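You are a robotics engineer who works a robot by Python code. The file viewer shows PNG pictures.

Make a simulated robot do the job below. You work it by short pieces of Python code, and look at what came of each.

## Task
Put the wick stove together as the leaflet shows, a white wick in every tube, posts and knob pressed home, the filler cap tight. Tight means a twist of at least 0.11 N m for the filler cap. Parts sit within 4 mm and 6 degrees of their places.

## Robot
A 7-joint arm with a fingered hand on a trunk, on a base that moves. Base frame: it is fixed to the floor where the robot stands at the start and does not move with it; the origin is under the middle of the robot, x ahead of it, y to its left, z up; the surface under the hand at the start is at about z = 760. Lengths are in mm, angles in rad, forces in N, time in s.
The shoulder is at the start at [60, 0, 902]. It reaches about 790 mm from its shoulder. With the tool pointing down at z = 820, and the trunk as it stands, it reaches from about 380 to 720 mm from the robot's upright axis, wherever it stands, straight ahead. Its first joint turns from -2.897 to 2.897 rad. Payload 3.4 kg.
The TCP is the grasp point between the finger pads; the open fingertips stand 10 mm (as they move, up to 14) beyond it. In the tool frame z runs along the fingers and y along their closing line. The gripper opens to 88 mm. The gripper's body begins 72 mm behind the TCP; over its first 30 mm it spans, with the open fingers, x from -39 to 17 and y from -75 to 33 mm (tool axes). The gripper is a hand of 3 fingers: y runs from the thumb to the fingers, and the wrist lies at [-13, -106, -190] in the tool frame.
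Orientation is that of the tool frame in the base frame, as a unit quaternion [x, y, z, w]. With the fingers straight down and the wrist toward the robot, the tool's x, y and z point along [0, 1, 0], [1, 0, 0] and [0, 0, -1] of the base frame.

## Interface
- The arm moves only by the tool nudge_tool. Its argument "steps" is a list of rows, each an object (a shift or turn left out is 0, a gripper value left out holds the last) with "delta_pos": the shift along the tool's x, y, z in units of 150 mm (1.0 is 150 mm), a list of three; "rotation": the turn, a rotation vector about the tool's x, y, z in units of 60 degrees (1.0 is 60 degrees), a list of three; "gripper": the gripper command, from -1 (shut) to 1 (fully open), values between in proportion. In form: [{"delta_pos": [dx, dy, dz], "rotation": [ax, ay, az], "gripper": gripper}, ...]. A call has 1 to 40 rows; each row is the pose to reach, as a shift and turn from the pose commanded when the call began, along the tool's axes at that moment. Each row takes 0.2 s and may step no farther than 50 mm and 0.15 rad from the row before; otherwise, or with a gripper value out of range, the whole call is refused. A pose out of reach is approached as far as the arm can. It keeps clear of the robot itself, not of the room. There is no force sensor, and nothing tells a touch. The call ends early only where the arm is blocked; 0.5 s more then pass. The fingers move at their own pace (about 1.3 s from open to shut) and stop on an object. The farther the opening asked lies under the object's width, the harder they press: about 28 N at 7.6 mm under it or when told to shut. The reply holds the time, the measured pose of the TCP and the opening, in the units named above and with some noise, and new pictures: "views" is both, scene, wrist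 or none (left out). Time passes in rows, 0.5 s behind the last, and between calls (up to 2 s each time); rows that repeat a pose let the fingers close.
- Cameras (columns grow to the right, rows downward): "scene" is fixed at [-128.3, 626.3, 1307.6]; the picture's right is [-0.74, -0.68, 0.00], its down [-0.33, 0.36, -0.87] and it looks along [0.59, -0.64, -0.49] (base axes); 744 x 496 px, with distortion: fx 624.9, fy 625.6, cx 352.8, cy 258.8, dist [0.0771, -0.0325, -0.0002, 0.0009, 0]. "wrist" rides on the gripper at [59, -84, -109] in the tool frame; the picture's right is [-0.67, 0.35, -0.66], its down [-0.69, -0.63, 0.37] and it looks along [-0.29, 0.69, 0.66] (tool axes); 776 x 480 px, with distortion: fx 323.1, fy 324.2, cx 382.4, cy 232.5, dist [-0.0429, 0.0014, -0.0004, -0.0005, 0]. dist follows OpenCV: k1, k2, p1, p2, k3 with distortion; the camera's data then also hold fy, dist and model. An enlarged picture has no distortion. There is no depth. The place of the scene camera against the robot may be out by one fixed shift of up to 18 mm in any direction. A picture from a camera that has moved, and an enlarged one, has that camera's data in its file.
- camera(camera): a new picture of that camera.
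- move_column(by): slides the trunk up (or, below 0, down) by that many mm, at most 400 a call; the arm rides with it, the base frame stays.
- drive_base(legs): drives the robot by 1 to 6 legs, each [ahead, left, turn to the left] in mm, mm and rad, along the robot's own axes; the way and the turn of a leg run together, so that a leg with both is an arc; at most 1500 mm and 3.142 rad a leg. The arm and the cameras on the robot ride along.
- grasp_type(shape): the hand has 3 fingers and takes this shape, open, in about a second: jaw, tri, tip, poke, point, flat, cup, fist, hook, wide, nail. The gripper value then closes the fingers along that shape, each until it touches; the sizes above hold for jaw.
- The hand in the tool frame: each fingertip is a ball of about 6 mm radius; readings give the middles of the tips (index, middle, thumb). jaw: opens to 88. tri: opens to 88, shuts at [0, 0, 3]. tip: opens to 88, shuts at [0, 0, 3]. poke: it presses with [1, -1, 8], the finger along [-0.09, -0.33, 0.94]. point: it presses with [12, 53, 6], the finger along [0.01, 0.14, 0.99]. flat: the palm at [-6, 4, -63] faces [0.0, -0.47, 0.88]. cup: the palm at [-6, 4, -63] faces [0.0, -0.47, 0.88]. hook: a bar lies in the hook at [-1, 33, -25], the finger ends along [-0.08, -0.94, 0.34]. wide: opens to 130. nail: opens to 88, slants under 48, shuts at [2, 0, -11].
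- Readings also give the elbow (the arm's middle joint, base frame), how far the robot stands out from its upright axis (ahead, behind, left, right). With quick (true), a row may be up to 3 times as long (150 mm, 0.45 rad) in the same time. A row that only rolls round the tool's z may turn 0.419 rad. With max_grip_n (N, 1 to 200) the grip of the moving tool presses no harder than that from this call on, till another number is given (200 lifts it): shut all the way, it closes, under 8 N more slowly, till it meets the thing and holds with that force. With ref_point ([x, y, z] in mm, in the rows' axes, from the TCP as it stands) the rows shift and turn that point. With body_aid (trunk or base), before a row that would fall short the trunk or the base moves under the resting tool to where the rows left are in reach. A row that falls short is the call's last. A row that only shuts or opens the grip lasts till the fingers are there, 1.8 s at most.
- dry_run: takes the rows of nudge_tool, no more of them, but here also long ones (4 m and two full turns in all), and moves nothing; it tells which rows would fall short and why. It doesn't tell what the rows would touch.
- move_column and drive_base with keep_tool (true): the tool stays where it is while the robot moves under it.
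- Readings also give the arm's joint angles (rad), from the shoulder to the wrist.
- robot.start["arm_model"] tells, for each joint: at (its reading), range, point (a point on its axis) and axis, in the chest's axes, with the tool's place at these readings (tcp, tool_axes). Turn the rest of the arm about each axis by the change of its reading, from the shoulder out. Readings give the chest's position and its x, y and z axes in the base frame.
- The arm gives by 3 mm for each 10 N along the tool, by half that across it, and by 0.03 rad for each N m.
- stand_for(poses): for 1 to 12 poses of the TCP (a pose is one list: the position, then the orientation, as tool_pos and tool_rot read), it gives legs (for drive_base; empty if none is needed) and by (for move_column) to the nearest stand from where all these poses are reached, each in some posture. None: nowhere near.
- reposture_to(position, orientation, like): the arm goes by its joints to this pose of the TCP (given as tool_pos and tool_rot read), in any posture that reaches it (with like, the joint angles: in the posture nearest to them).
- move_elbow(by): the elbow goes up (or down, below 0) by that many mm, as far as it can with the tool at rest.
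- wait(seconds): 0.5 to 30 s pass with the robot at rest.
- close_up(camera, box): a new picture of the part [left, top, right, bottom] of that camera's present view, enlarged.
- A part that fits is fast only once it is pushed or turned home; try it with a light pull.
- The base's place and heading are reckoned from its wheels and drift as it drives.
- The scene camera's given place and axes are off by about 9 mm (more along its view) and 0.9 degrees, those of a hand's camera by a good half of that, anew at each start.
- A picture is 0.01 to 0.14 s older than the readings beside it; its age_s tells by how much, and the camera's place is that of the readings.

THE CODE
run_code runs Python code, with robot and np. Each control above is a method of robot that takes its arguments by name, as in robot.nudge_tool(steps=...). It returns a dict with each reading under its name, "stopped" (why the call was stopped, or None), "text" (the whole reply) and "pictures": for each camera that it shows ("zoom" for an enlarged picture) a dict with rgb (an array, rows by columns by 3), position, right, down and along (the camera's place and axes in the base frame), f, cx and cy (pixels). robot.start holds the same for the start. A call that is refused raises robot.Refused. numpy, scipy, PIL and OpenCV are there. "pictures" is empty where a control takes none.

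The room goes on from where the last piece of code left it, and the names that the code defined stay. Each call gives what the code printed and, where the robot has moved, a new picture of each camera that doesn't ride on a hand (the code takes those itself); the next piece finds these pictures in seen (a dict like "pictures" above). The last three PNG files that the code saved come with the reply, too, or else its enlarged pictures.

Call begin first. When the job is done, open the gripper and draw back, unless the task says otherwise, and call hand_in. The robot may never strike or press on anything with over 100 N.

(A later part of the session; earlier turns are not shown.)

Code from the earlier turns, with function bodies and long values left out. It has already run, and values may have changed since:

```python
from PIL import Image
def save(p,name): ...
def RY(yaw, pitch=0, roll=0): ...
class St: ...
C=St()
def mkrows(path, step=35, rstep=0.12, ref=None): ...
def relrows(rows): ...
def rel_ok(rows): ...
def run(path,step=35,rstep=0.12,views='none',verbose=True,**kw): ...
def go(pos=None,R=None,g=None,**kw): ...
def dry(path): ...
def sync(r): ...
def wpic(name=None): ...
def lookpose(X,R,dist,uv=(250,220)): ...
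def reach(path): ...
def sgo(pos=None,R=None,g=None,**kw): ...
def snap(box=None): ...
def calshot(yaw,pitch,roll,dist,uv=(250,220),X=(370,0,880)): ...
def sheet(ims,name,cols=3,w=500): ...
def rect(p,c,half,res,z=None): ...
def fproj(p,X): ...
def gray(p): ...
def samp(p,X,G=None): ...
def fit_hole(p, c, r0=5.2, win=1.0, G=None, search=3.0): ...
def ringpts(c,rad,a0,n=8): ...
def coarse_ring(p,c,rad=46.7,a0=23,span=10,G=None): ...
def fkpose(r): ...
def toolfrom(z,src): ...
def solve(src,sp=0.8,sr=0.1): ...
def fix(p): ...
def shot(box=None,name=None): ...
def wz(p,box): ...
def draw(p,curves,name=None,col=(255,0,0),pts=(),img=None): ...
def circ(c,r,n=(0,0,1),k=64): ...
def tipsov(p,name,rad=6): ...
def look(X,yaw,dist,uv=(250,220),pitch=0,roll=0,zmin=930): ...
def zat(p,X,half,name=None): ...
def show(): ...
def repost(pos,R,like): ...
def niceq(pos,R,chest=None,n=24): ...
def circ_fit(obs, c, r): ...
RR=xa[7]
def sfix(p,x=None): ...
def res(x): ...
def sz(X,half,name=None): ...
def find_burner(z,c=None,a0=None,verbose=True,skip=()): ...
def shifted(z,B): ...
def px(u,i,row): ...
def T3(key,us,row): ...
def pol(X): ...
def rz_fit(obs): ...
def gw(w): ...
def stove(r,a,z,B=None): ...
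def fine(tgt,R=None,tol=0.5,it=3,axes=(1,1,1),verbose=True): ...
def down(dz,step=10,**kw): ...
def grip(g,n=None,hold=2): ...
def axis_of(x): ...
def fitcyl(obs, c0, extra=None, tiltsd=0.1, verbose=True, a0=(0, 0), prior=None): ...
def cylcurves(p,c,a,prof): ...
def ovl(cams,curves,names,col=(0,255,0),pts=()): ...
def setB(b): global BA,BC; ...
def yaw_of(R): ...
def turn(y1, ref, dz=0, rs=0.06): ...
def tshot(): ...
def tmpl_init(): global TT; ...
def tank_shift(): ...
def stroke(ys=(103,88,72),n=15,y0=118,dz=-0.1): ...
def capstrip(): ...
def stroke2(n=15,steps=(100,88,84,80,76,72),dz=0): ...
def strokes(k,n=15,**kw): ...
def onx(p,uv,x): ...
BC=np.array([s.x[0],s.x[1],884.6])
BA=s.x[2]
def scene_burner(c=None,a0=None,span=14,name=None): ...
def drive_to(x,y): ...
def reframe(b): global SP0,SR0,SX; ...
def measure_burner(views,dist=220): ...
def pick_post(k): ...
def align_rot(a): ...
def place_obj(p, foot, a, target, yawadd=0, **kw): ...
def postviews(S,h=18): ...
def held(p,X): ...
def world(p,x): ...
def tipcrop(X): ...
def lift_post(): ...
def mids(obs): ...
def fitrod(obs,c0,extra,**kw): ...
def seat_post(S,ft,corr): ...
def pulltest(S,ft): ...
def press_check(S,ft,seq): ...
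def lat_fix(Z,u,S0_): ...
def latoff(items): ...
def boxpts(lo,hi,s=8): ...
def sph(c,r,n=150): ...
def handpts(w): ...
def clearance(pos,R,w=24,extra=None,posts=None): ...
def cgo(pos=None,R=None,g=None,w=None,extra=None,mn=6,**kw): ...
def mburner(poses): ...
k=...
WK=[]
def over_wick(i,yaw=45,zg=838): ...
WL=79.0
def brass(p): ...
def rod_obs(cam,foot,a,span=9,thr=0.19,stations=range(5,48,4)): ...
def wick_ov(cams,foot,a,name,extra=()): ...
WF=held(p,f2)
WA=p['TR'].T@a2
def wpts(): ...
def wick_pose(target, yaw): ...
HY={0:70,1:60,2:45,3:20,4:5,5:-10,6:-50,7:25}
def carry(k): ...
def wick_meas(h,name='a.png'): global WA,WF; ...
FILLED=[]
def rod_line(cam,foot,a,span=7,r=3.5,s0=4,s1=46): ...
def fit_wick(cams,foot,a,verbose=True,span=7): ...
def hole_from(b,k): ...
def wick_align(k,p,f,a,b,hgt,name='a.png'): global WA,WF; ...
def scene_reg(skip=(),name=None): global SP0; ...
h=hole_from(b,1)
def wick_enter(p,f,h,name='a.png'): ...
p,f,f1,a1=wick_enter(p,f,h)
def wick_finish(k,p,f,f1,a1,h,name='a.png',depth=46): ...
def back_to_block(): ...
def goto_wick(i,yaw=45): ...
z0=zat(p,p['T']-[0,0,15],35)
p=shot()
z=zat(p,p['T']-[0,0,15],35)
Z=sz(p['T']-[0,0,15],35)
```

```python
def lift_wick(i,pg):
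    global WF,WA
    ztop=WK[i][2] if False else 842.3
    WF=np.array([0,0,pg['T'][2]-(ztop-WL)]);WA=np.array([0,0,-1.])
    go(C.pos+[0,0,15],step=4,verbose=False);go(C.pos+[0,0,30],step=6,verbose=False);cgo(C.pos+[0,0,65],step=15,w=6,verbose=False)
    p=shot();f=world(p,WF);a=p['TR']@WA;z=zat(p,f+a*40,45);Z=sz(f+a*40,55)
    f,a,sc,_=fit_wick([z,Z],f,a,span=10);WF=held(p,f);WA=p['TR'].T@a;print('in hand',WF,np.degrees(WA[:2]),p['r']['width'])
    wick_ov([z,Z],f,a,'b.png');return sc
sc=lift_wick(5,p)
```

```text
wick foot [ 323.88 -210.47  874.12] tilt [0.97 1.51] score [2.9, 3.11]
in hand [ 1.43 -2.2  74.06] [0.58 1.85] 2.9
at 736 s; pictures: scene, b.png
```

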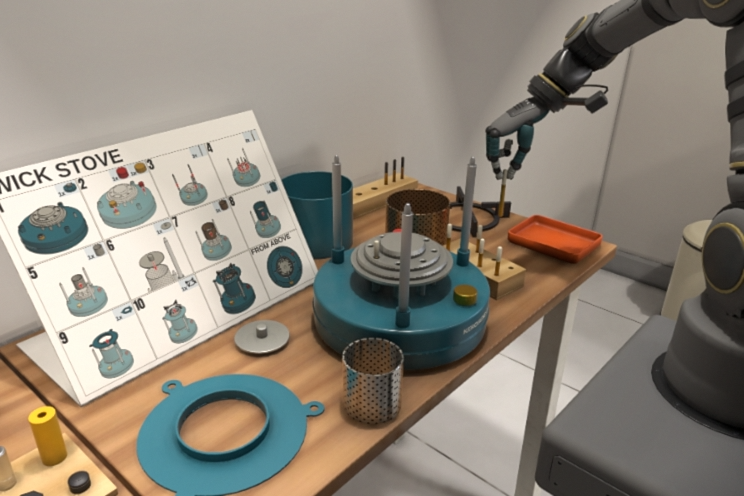

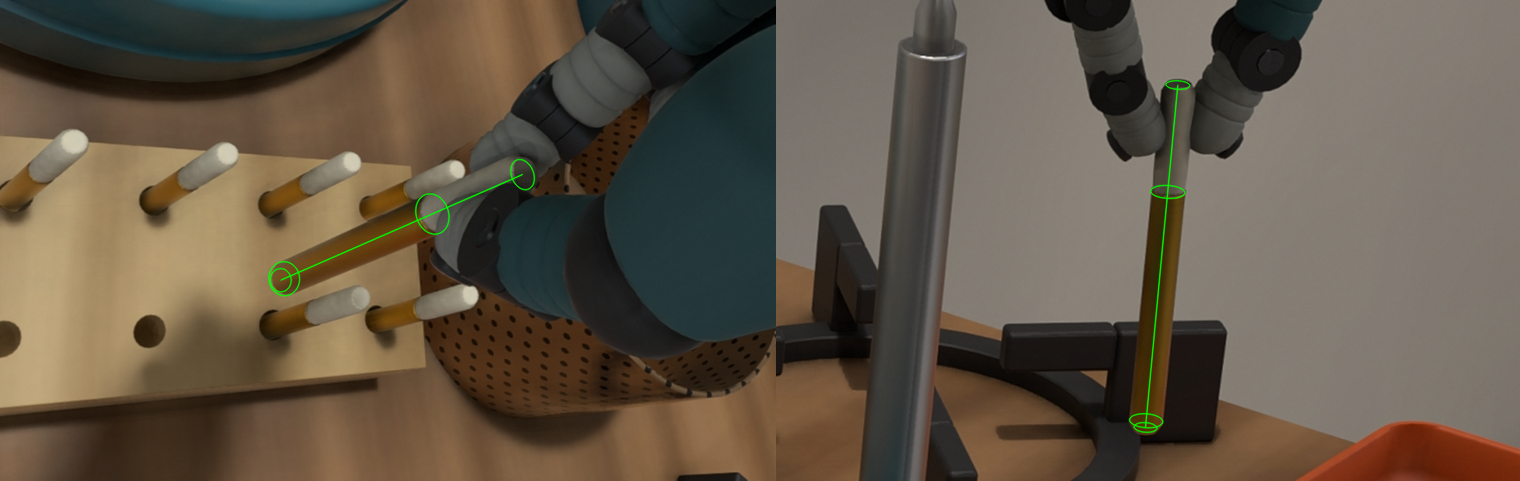

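```python
def deliver(k,span=7):
    h=carry(k);p,f,a,b,sc,_=wick_meas(h,'b.png')
    assert min(sc)>1.8,sc
    return wick_align(k,p,f,a,b,7)
p,f,a,b,h,sc=deliver(7)
```

```text
t 743.2 pos [406.4 -12.8 987. ] err [ 2.43 -0.81  0.33] rerr [-0.13 -0.13  0.32] w 0.0 q [ 0.31  0.2   0.18  1.8   0.56  0.64 -0.95] elb [  18.  -38. 1271.] chest 1021.8
burner [359.98  -0.91 884.78  32.96] n 5 rms 0.04
wick foot [401.2  -11.48 912.84] tilt [3.33 1.65] score [2.53, 2.78]
change in hand [ 0.65 -4.69 -0.15] [[1.0, 7.3, 4.1], [-7.4, -3.7, -45.0], [1.2, -7.9, 3.0]]
burner [359.65   0.18 885.28  32.9 ] n 6 rms 0.08
wick foot [404.28  -9.63 892.46] tilt [-3.02 -0.6 ] score [2.32, 2.64]
change in hand [0.15 1.59 0.16] [[1.1, 6.2, 4.2], [-7.4, -3.7, -45.0], [-0.7, -8.6, 3.1]]
  foot-hole [ 0.36 -0.06  7.86]
at 745 s; pictures: scene, b.png, a.png
```

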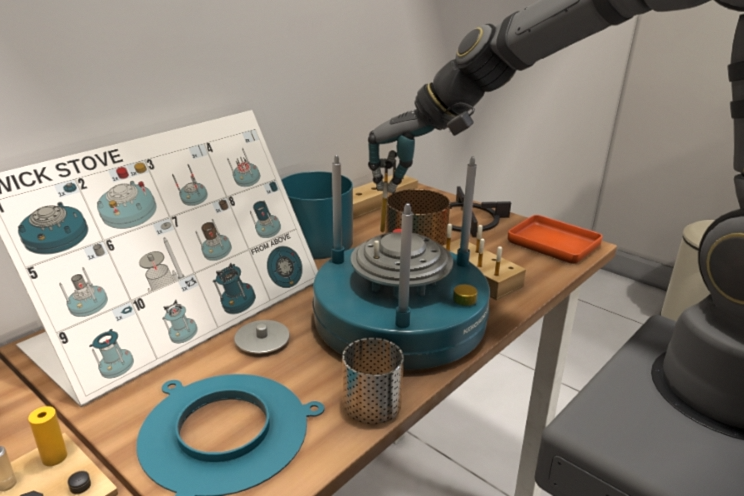

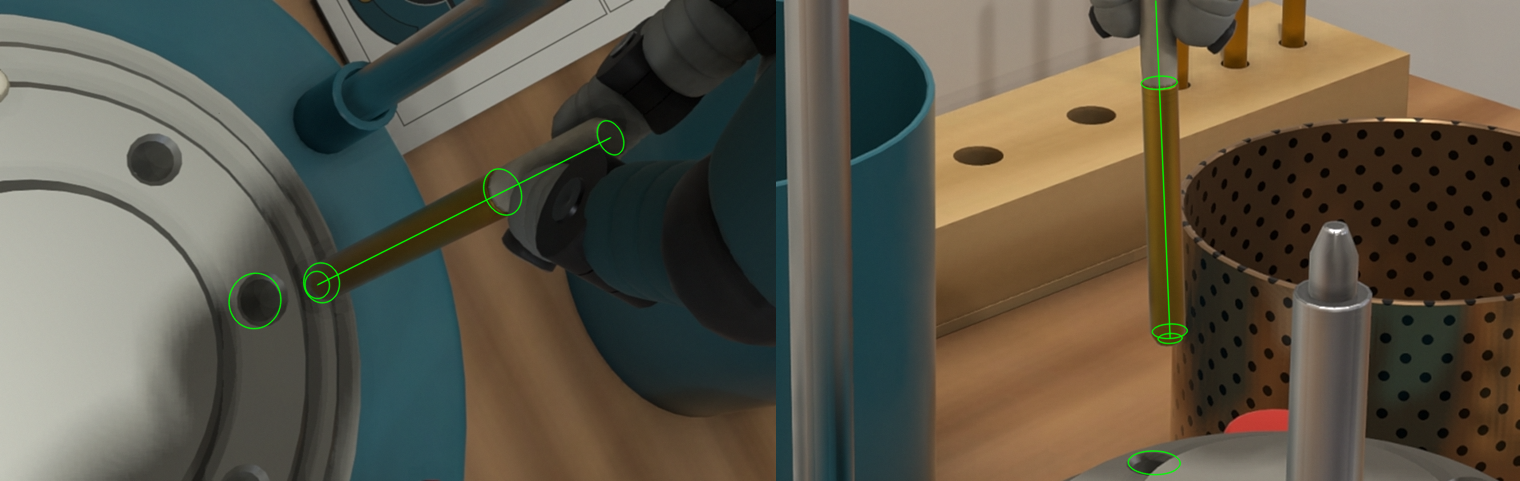

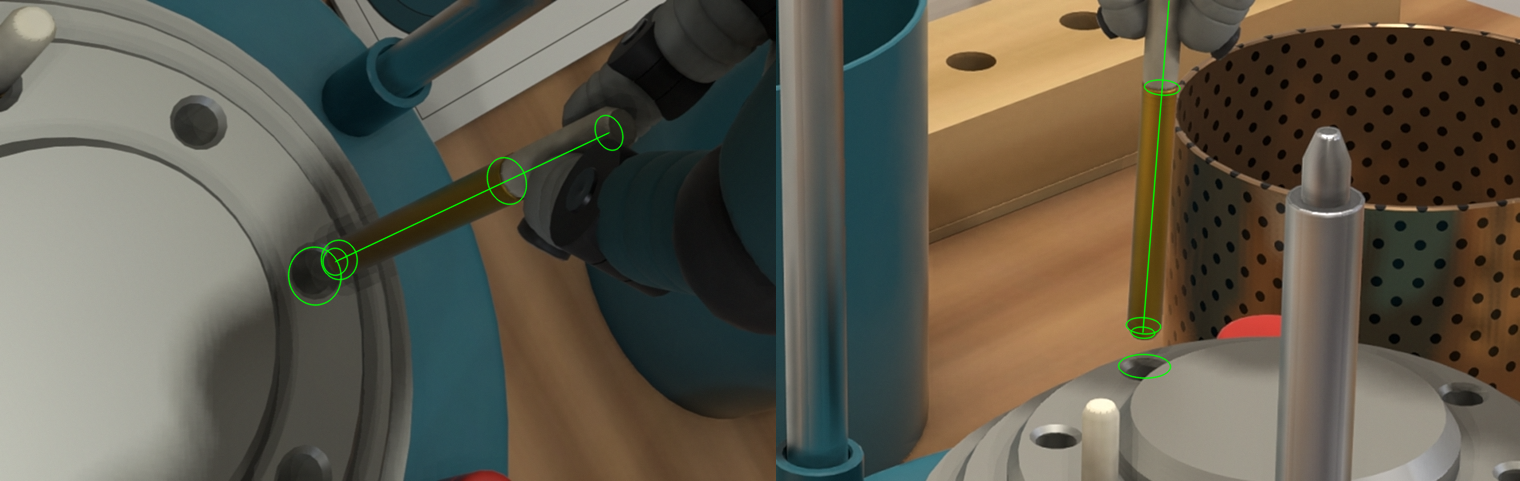

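```python
def wick_enter(k,p,f,a,h,name='a.png'):
    global WF,WA
    WF=held(p,f);WA=p['TR'].T@a
    d=(h-f);go(C.pos+[d[0],d[1],-2],step=3,verbose=False)
    down((f-h)[2]-2+8,step=3,verbose=False)
    p=shot();f=world(p,WF);a=p['TR']@WA;z=zat(p,h+[0,0,30],38);Z=sz(h+[0,0,30],48)
    f1,a1,sc,_=fit_wick([z,Z],f+a*9,a,span=4);print('enter: foot',f-h,'off',p['T']-C.pos,'at mouth',(f1-h))
    wick_ov([z,Z],f1-a1*9,a1,name,[circ(h,5.3)]);return p,f,f1,a1
def wick_finish(k,p,f,f1,a1,h,name='a.png',depth=46):
    g=world(p,WF+WA*(WL-9));e=(h-g)[:2];print('grip off axis',-e);dz=(f-h)[2]+depth
    cgo(C.pos+[e[0],e[1],-5],w=6,step=3,verbose=False);cgo(C.pos+[0,0,-dz+5],w=6,step=4,verbose=False)
    p=shot();print('deep',world(p,WF+WA*(WL-9))-h,'off',p['T']-C.pos);Z0=sz(h+[0,0,20],35)
    cgo(g=gw(18),verbose=False);grip(gw(18));cgo(C.pos+[0,0,35],step=10,verbose=False)
    FILLED.append(k);p=shot();z=zat(p,h+[0,0,10],35);Z=sz(h+[0,0,20],35)
    Image.fromarray(np.hstack([Z0['rgb'][:481,150:600],Z['rgb'][:481,150:600],z['rgb'][:,100:680]])).save(name);return p,z,Z
p,f,a,b,sc,_=wick_meas(h,'b.png');h=hole_from(b,7);print(f-h)
if np.linalg.norm((f-h)[:2])<2: p,f,f1,a1=wick_enter(7,p,f,a,h)
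```

```text
burner [359.65   0.16 885.28  32.9 ] n 6 rms 0.07
wick foot [404.19  -9.51 892.51] tilt [-2.8  -0.88] score [2.33, 2.62]
change in hand [0.3  1.55 0.16] [[1.1, 6.2, 4.2], [-7.4, -3.7, -45.0], [-0.7, -8.6, 3.1]]
[0.27 0.08 7.91]
wick foot [403.8   -9.19 885.09] tilt [-2.28 -0.66] score [2.44, 2.64]
enter: foot [-0.94  0.9  -8.56] off [0.33 0.67 0.59] at mouth [-0.12  0.4   0.49]
at 748 s; pictures: scene, b.png, a.png
```

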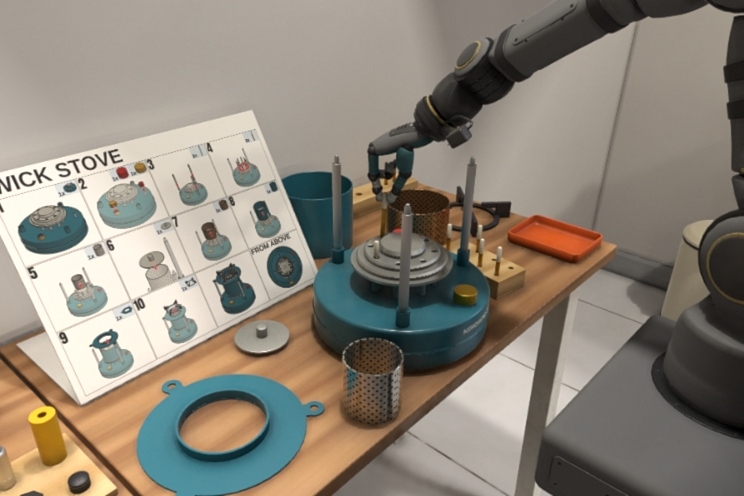

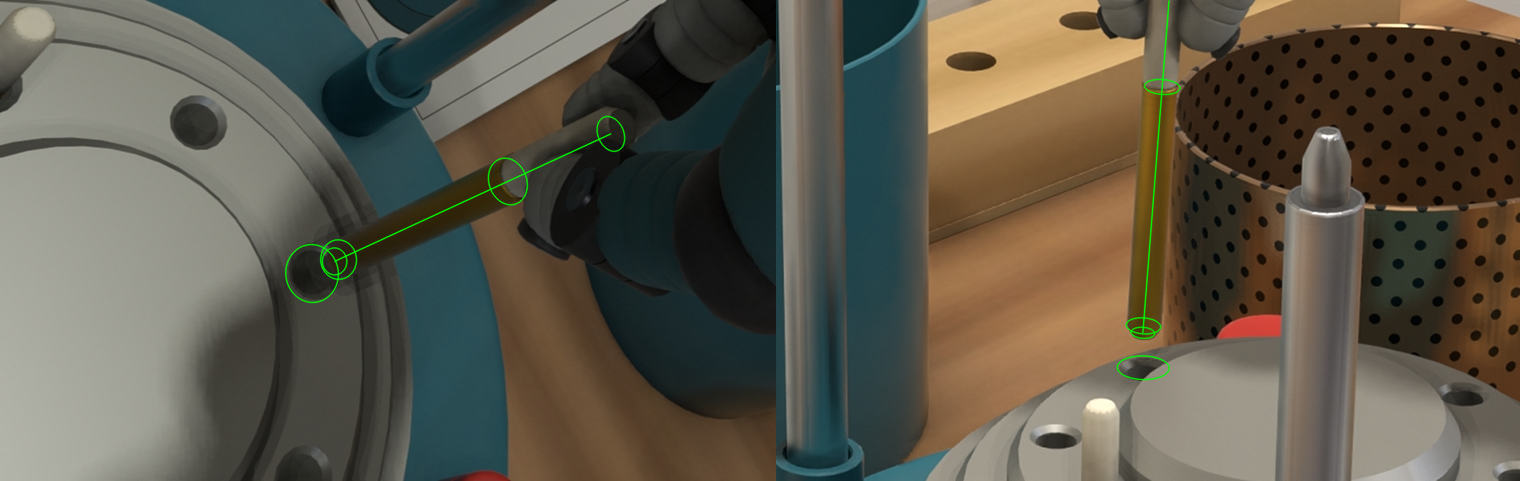

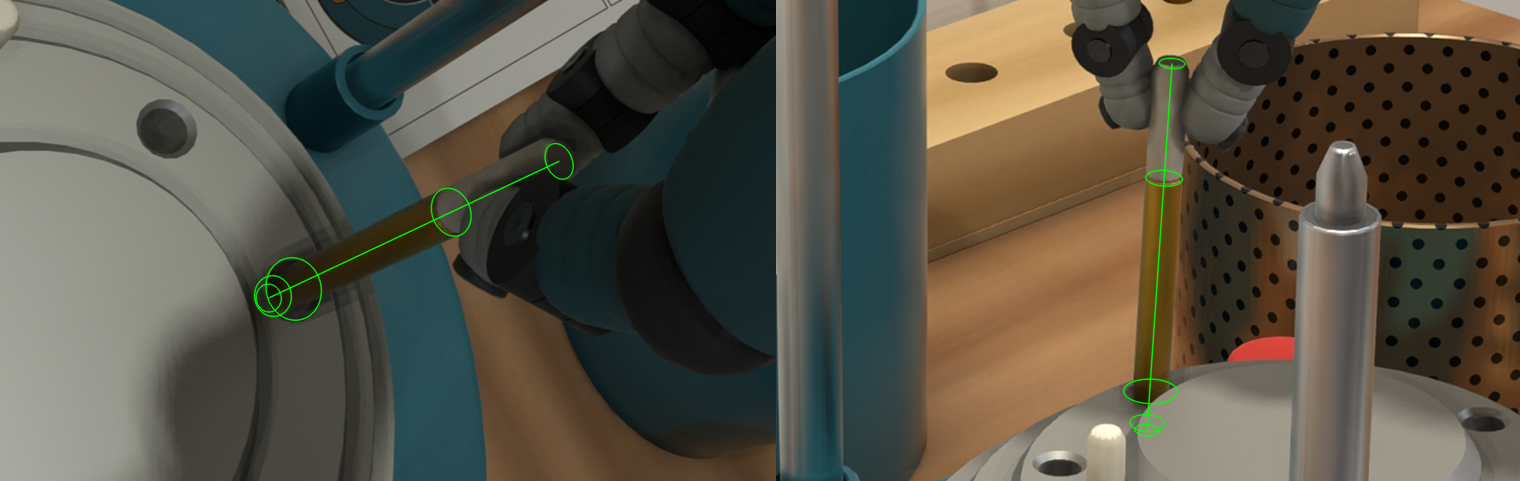

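```python
def fin(k,name='c.png'):
    global WF,WA
    WF=held(p,f1-a1*9);WA=p['TR'].T@a1
    return wick_finish(k,p,f,f1,a1,h,name)
def fetch(i,yaw=45,n=5):
    back_to_block();grip(gw(22));p=goto_wick(i,yaw);grip(-1,n);p=shot();sc=lift_wick(i,p);assert min(sc)>1.8,sc
fin(7);fetch(6);p,f,a,b,h,sc=deliver(0)
```

```text
grip off axis [-2.55 -0.31]
deep [ 0.72 -0.66 22.55] off [ 1.06  0.02 -0.85]
grip w 17.6 [[0.5, 15.6, 2.4], [-6.9, -2.9, -40.6], [0.3, -15.5, 3.5]]
grip w 21.1 [[-0.3, 16.8, 2.5], [-6.9, -2.9, -40.6], [-0.3, -17.0, 3.1]]
fine 2 T [ 362.56 -216.43  837.84] e [-0.01  0.76  0.16] off [ 0.59 -0.67  0.54] tilt [ 0.2  -0.16 -0.07]
t 768.1 pos [ 361.9 -216.4  837.8] err [-0.07 -0.63  0.51] rerr [ 0.02 -0.26 -0.03] w 21.1 q [ 0.75  0.72  0.12  1.53  0.72  0.94 -1.9 ] elb [  80. -149. 1197.] chest 1021.8
grip w 4.0 [[1.0, 6.8, 2.6], [-7.1, -3.8, -44.1], [-0.3, -7.8, 2.3]]
wick foot [ 358.85 -216.67  872.83] tilt [2.45 2.69] score [2.54, 3.13]
in hand [ 1.88 -4.23 74.54] [0.11 3.91] 2.7
t 782.7 pos [399.3  21.4 987.1] err [ 0.76 -1.52 -0.15] rerr [ 0.09 -0.26  0.16] w 3.0 q [ 0.39  0.45  0.28  1.49  0.64  1.15 -1.61] elb [  67.  -64. 1244.] chest 1021.8
burner [359.33  -1.23 884.59  32.96] n 4 rms 0.05
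wick foot [398.7   25.93 912.86] tilt [-0.76 -2.31] score [2.62, 2.57]
change in hand [0.21 2.91 0.2 ] [[0.9, 7.3, 3.4], [-7.7, -3.2, -45.0], [0.3, -8.8, 2.7]]
burner [359.07  -0.48 885.43  32.84] n 5 rms 0.08
wick foot [396.71  25.86 892.24] tilt [-0.36 -0.53] score [2.47, 2.93]
change in hand [ 0.09 -0.13 -0.  ] [[0.9, 7.3, 3.4], [-7.7, -3.2, -45.0], [0.3, -8.8, 2.7]]
  foot-hole [-0.54  1.53  7.64]
at 785 s; pictures: scene, c.png, b.png, a.png
```

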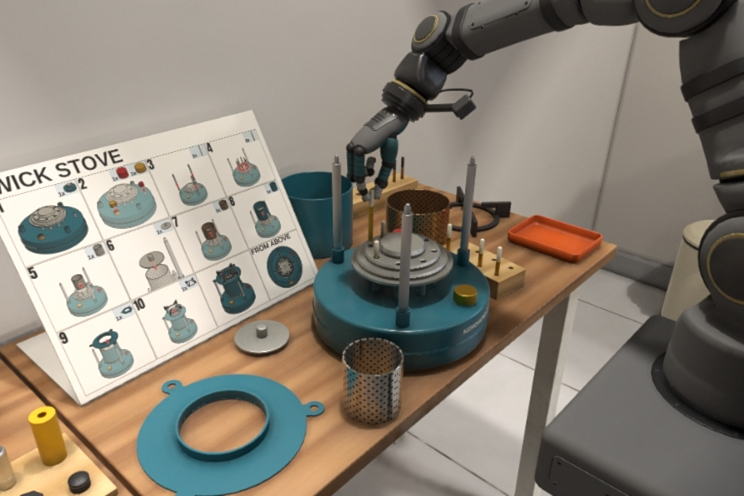

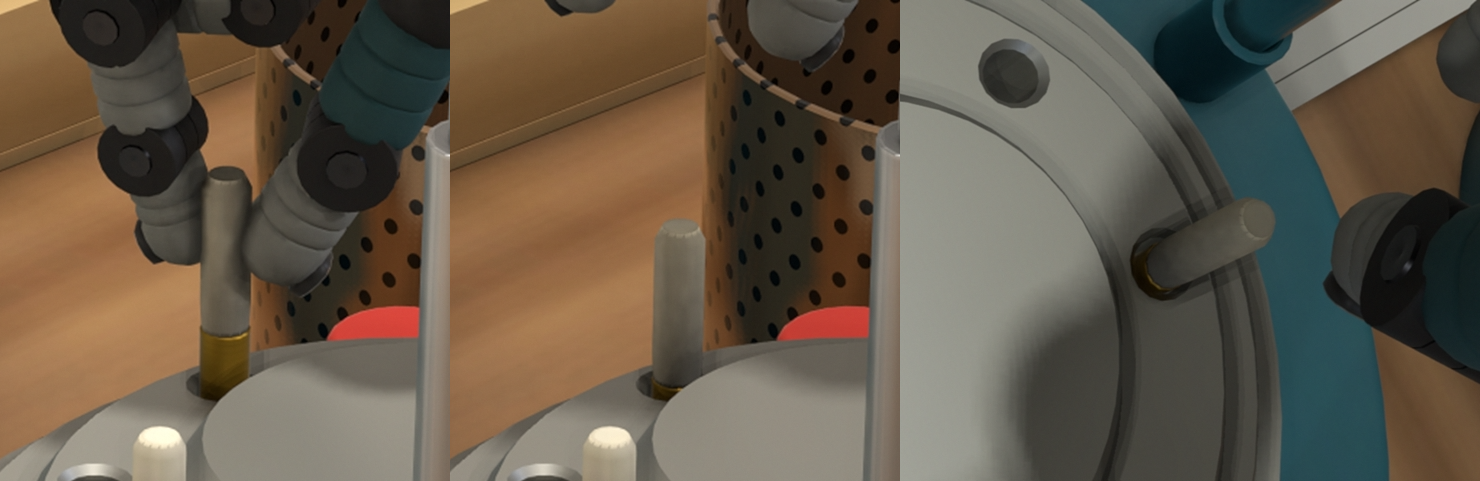

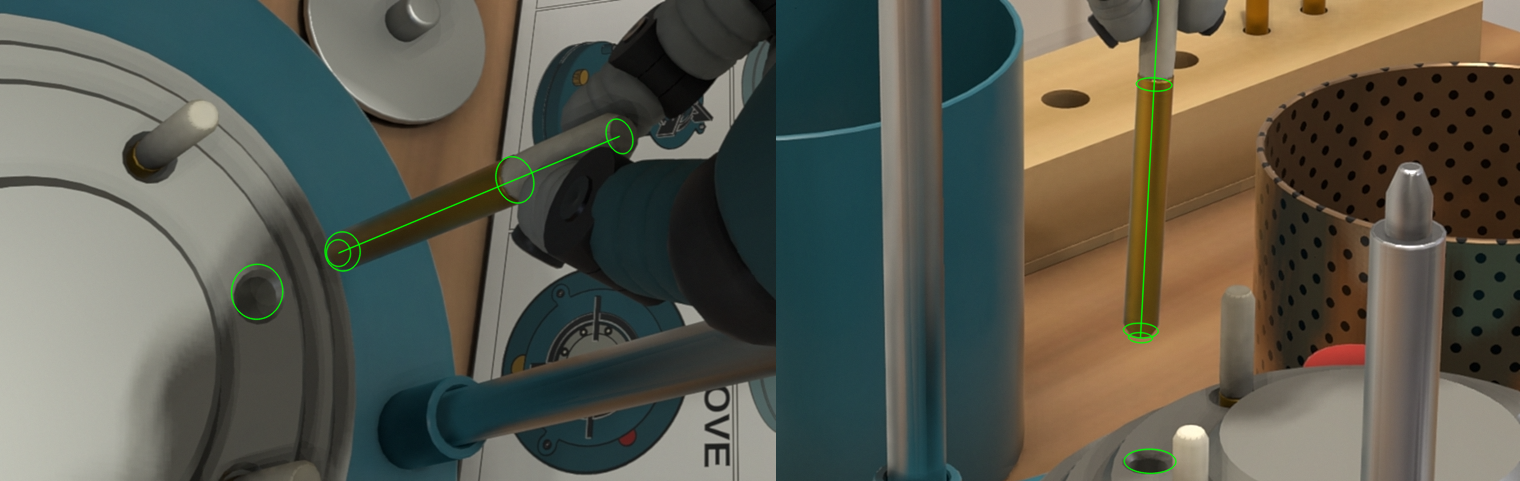

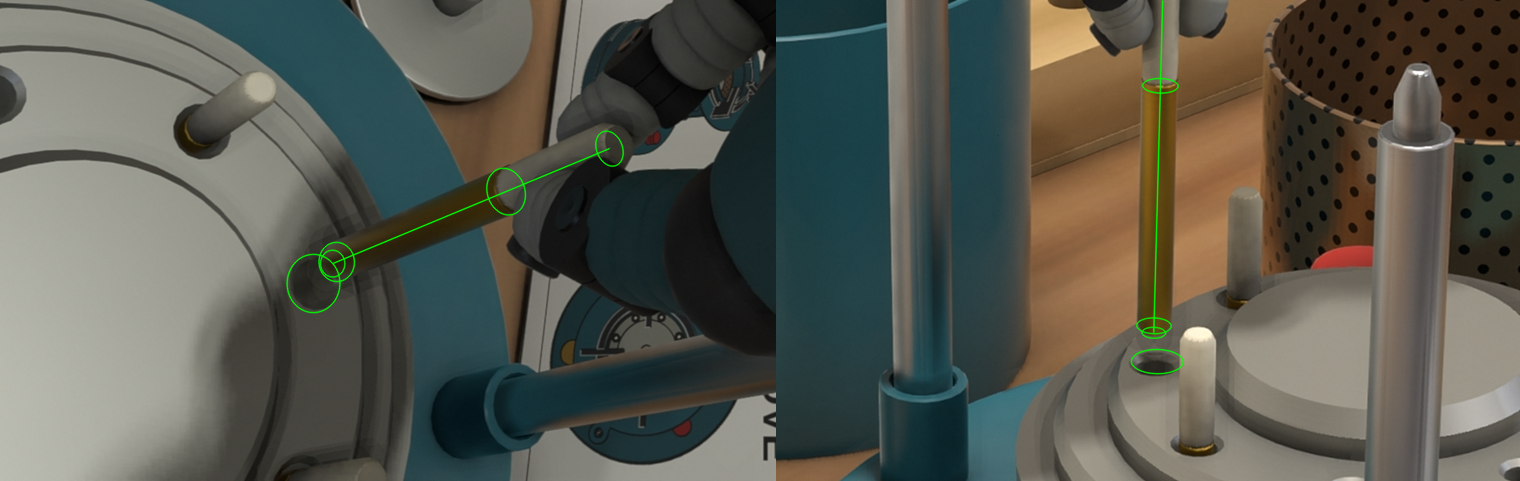

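```python
def insert(k):
    global p,f,a,b,h,sc,f1,a1
    for i in range(3):
        if np.linalg.norm((f-h)[:2])<1.0 and np.degrees(np.linalg.norm(a[:2]))<3.5:break
        p,f,a,b,h,sc=wick_align(k,p,f,a,b,5.5,'b.png')
    assert np.linalg.norm((f-h)[:2])<1.6 and min(sc)>1.8
    p,f,f1,a1=wick_enter(k,p,f,a,h,'a.png')
    assert np.linalg.norm((f1-h)[:2])<1.5 and np.degrees(np.linalg.norm(a1[:2]))<5
    fin(k)
insert(0)
```

```text
burner [357.99   0.1  884.6   32.91] n 5 rms 0.05
wick foot [397.19  25.31 889.55] tilt [-0.12 -0.52] score [2.44, 2.97]
change in hand [-0.68  1.39  0.02] [[0.9, 7.3, 3.4], [-7.7, -3.2, -45.0], [-0.3, -8.0, 2.8]]
  foot-hole [0.66 0.57 4.95]
wick foot [397.01  24.12 886.14] tilt [-0.55 -0.5 ] score [2.62, 2.96]
enter: foot [ 1.15  0.21 -7.45] off [0.69 0.71 0.89] at mouth [ 0.48 -0.62  1.54]
grip off axis [-0.1  -1.15]
deep [-0.68 -0.59 23.87] off [0.01 0.11 0.77]
grip w 15.3 [[-0.2, 14.9, 4.0], [-6.8, -3.9, -39.9], [0.1, -16.3, 3.1]]
at 796 s; pictures: scene, b.png, a.png, c.png
```

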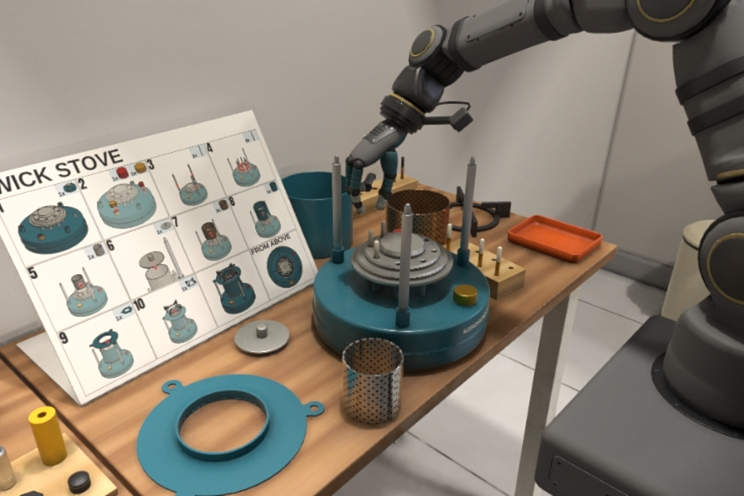

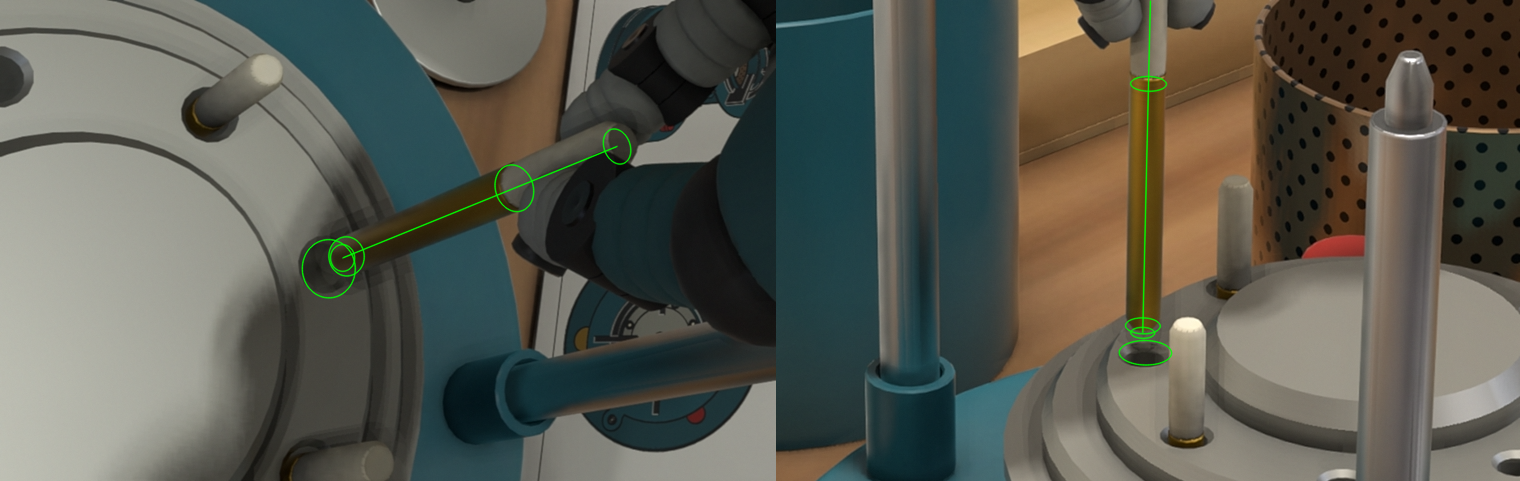

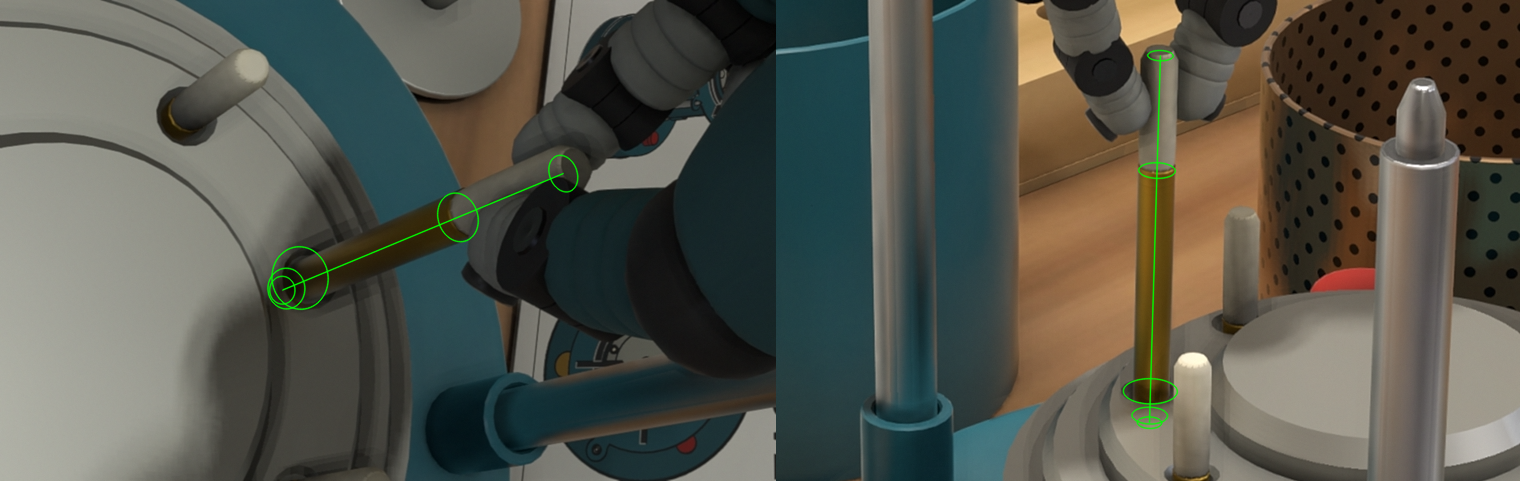

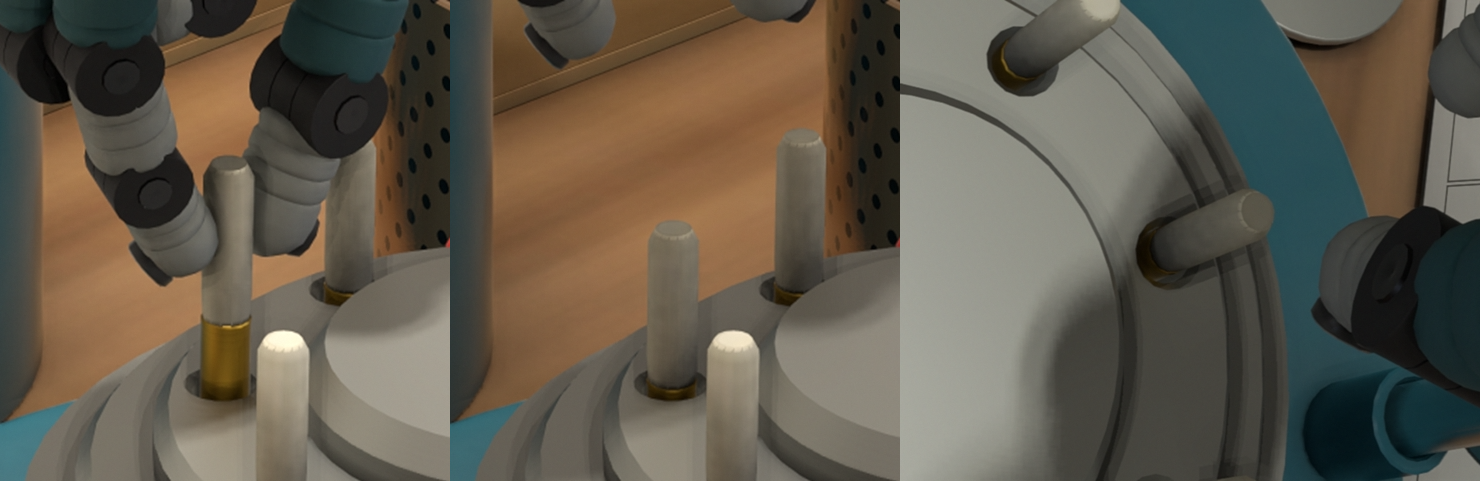

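```python
HY[6]=-65
fetch(7)
k=6;h=ringpts(BC,RR,BA)[k];kw=dict(w=6,extra=wpts(),step=25,verbose=False)
cgo((C.pos[0],C.pos[1],1010),**kw);cgo((425,-165,1015),RY(40),**kw);cgo((390,-45,1020),RY(10),**kw)
cgo(*wick_pose(h+[11,9,60],HY[k]),**kw);kw['step']=10;cgo(*wick_pose(h+[11,9,34],HY[k]),**kw);show()
p,f,a,b,sc,_=wick_meas(h,'a.png')
```

```text
grip w 18.7 [[-0.3, 17.7, 4.2], [-5.7, -2.9, -40.5], [-1.3, -18.5, 2.8]]
fine 2 T [ 398.02 -220.19  837.66] e [ 0.84 -0.63  0.34] off [ 0.61 -0.09  0.06] tilt [-0.06  0.15 -0.09]
t 808.2 pos [ 398.1 -219.3  836.7] err [ 0.7  0.8 -0.9] rerr [-0.06  0.15 -0.18] w 18.8 q [ 0.69  0.83  0.1   1.34  0.69  0.98 -1.8 ] elb [ 103. -151. 1175.] chest 1021.0
grip w 0.1 [[0.7, 7.4, 4.5], [-8.1, -3.2, -43.0], [0.1, -7.4, 3.0]]
wick foot [ 398.5  -223.19  874.21] tilt [-1.45  2.3 ] score [2.41, 1.1]
in hand [-1.82 -0.62 74.34] [2.72 0.5 ] 0.1
Traceback (most recent call last):
  File "code107", line 2, in <module>
    fetch(7)
    ~~~~~^^^
  File "code105", line 6, in fetch
    back_to_block();grip(gw(22));p=goto_wick(i,yaw);grip(-1,n);p=shot();sc=lift_wick(i,p);assert min(sc)>1.8,sc
                                                                                                 ^^^^^^^^^^^
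AssertionError: [2.41, 1.1]
at 815 s; pictures: scene, b.png
```

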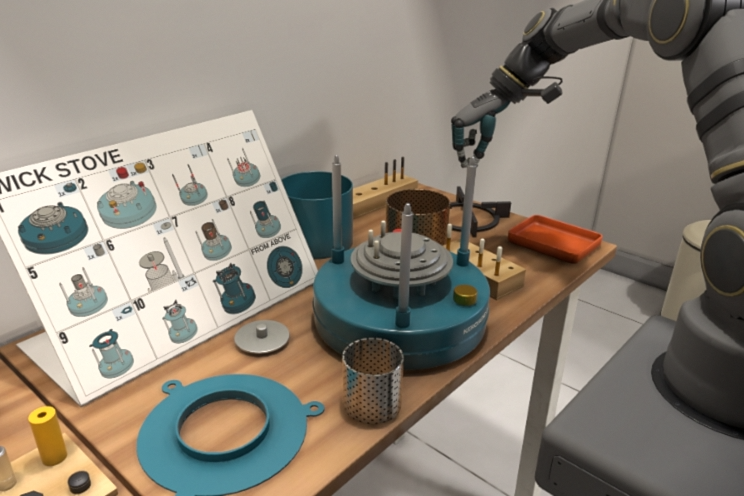

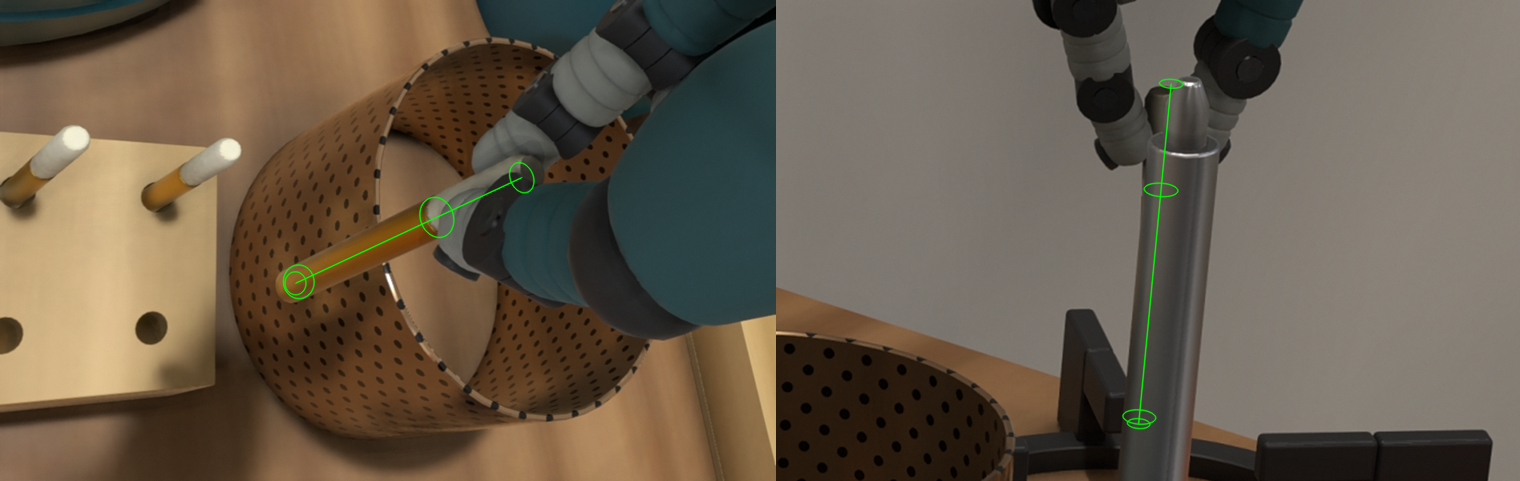

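```python
WF=np.array([-1.0,-2.5,74.3]);WA=np.array([0.02,0.03,-1]);WA/=np.linalg.norm(WA)
k=6;h=ringpts(BC,RR,BA)[k];kw=dict(w=6,extra=wpts(),step=25,verbose=False)
cgo((C.pos[0],C.pos[1],1010),**kw);cgo((425,-165,1015),RY(40),**kw);cgo((390,-45,1020),RY(10),**kw)
cgo(*wick_pose(h+[11,9,60],HY[k]),**kw);kw['step']=10;cgo(*wick_pose(h+[11,9,34],HY[k]),**kw);show()
p,f,a,b,sc,_=wick_meas(h,'a.png')
```

```text
t 823.5 pos [393.8 -29.4 993.3] err [-0.26  0.74  0.35] rerr [-0.22  0.19  0.06] w 0.1 q [-0.15  0.29  0.06  1.66 -0.75  1.13  1.66] elb [  38.   -1. 1260.] chest 1022.0
burner [359.29  -1.7  885.66  32.92] n 3 rms 0.09
wick foot [394.75 -28.1  919.81] tilt [ 0.98 -0.99] score [2.7, 2.89]
change in hand [ 1.39 -1.46 -0.02] [[0.1, 7.8, 4.1], [-6.7, -2.0, -46.8], [0.6, -6.7, 3.0]]
at 824 s; pictures: scene, a.png
```

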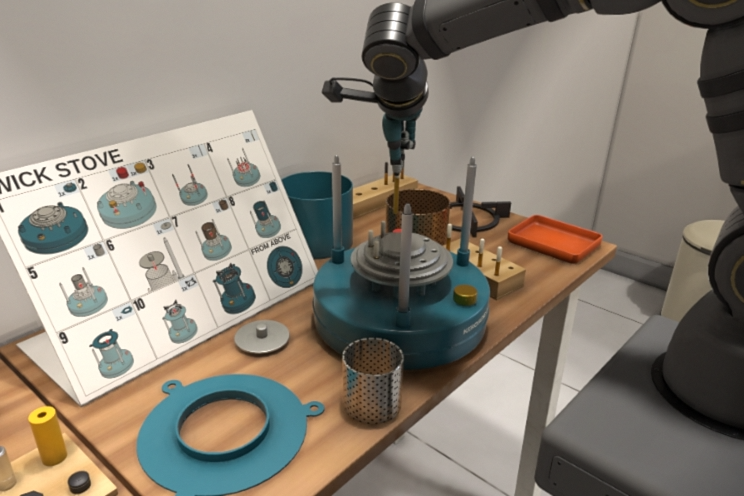

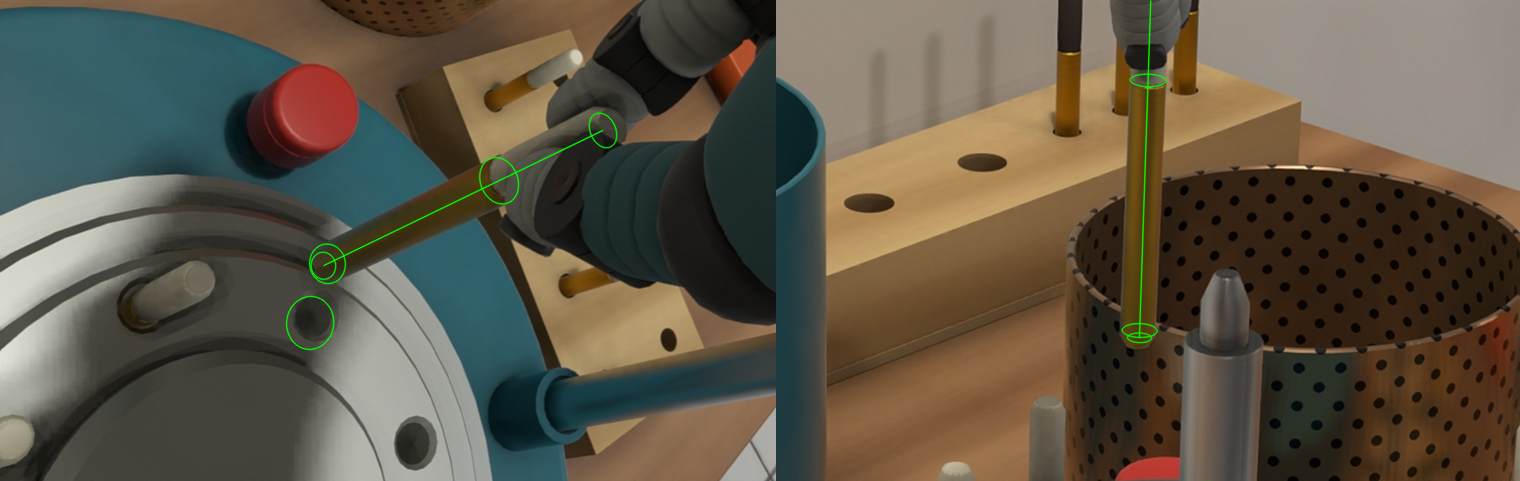

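```python
f=f-a*1.2
WF=held(p,f);WA=p['TR'].T@a;h=hole_from(b,6);M=align_rot(a);off=p['T']-C.pos
cgo(h+[0,0,14]+M@(p['T']-f)-off,M@C.R,w=6,step=6,rstep=0.04,verbose=False);down(8,step=4,verbose=False)
def wick_view(h,name='a.png'):
    p=shot();f=world(p,WF);a=p['TR']@WA;z=zat(p,h+[0,0,10],22);z2=zat(p,f+a*30,42);Z=sz(f+a*40,45);b=find_burner(zat(p,BC,60),skip=FILLED)
    us,best=rod_line(z2,f,a,3);print('foot-hole',f-h,'wrist line off',best,p['r']['fingertips'])
    wick_ov([z,Z],f,a,name,[circ(h,5.3)]);save(z,'b.png');return p,f,a,z,b
p,f,a,z,b=wick_view(h)
```

```text
few holes 2
foot-hole [1.27 0.62 5.29] wrist line off (np.float32(2.3618045), np.float64(2.6645352591003757e-15), np.float64(2.6645352591003757e-15)) [[0.1, 7.8, 4.1], [-6.7, -2.0, -46.8], [0.6, -6.7, 3.0]]
at 827 s; pictures: scene, a.png, b.png
```

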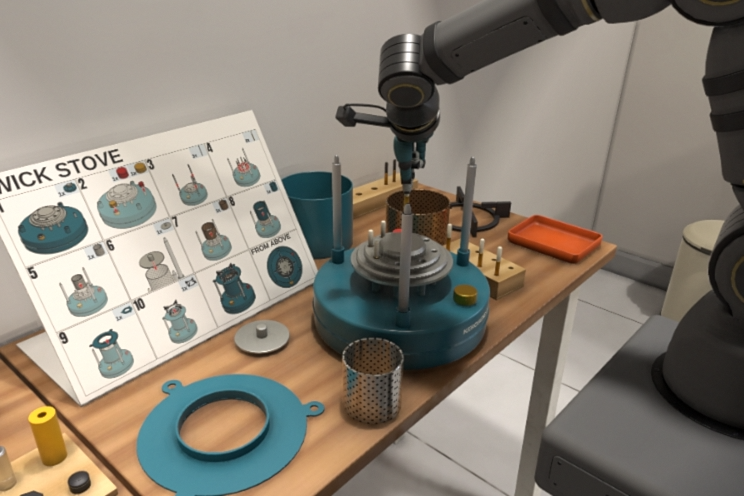

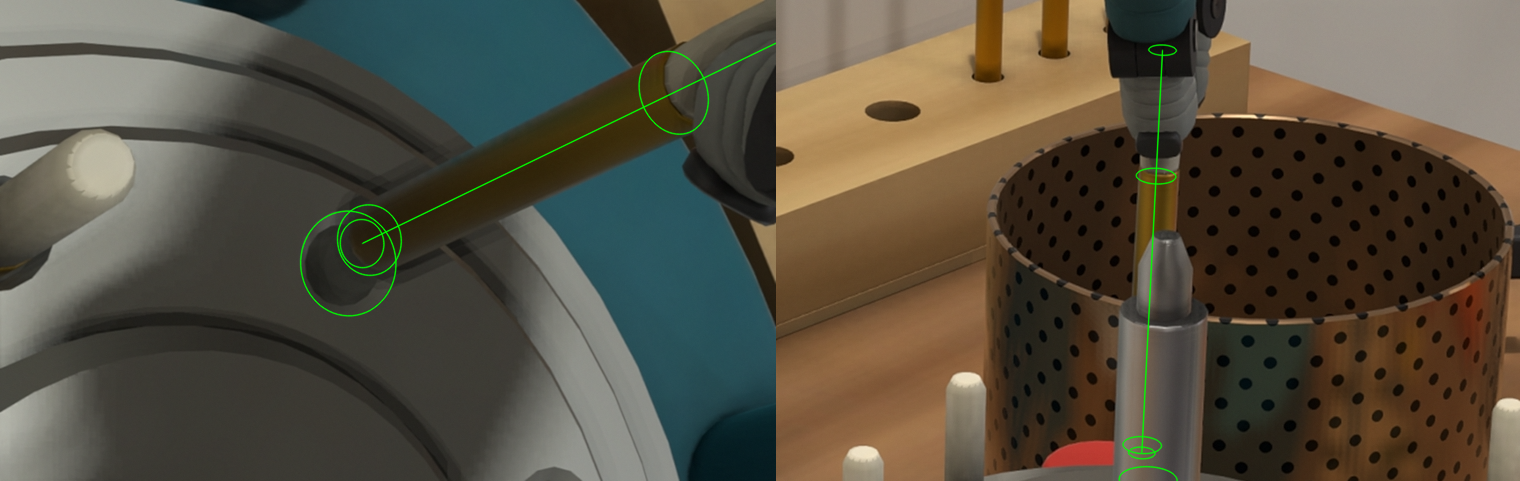

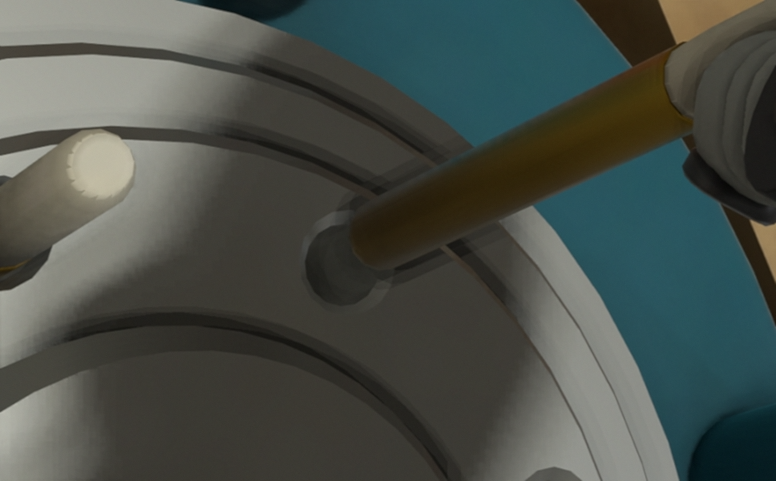

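```python
go(C.pos+[-1.2,0.0,-2],step=3,verbose=False);down(12,step=3,verbose=False)
p,f,a,z,b=wick_view(h);print(p['T']-C.pos)
```

```text
burner [359.94  -0.61 884.71  32.88] n 3 rms 0.05
foot-hole [-0.47  0.98 -9.65] wrist line off (np.float32(2.293751), np.float64(-0.799999999999998), np.float64(-0.09999999999999742)) [[0.1, 7.8, 4.1], [-6.7, -2.0, -46.8], [0.6, -6.7, 3.0]]
[ 0.27  0.57 -0.45]
at 830 s; pictures: scene, a.png, b.png
```

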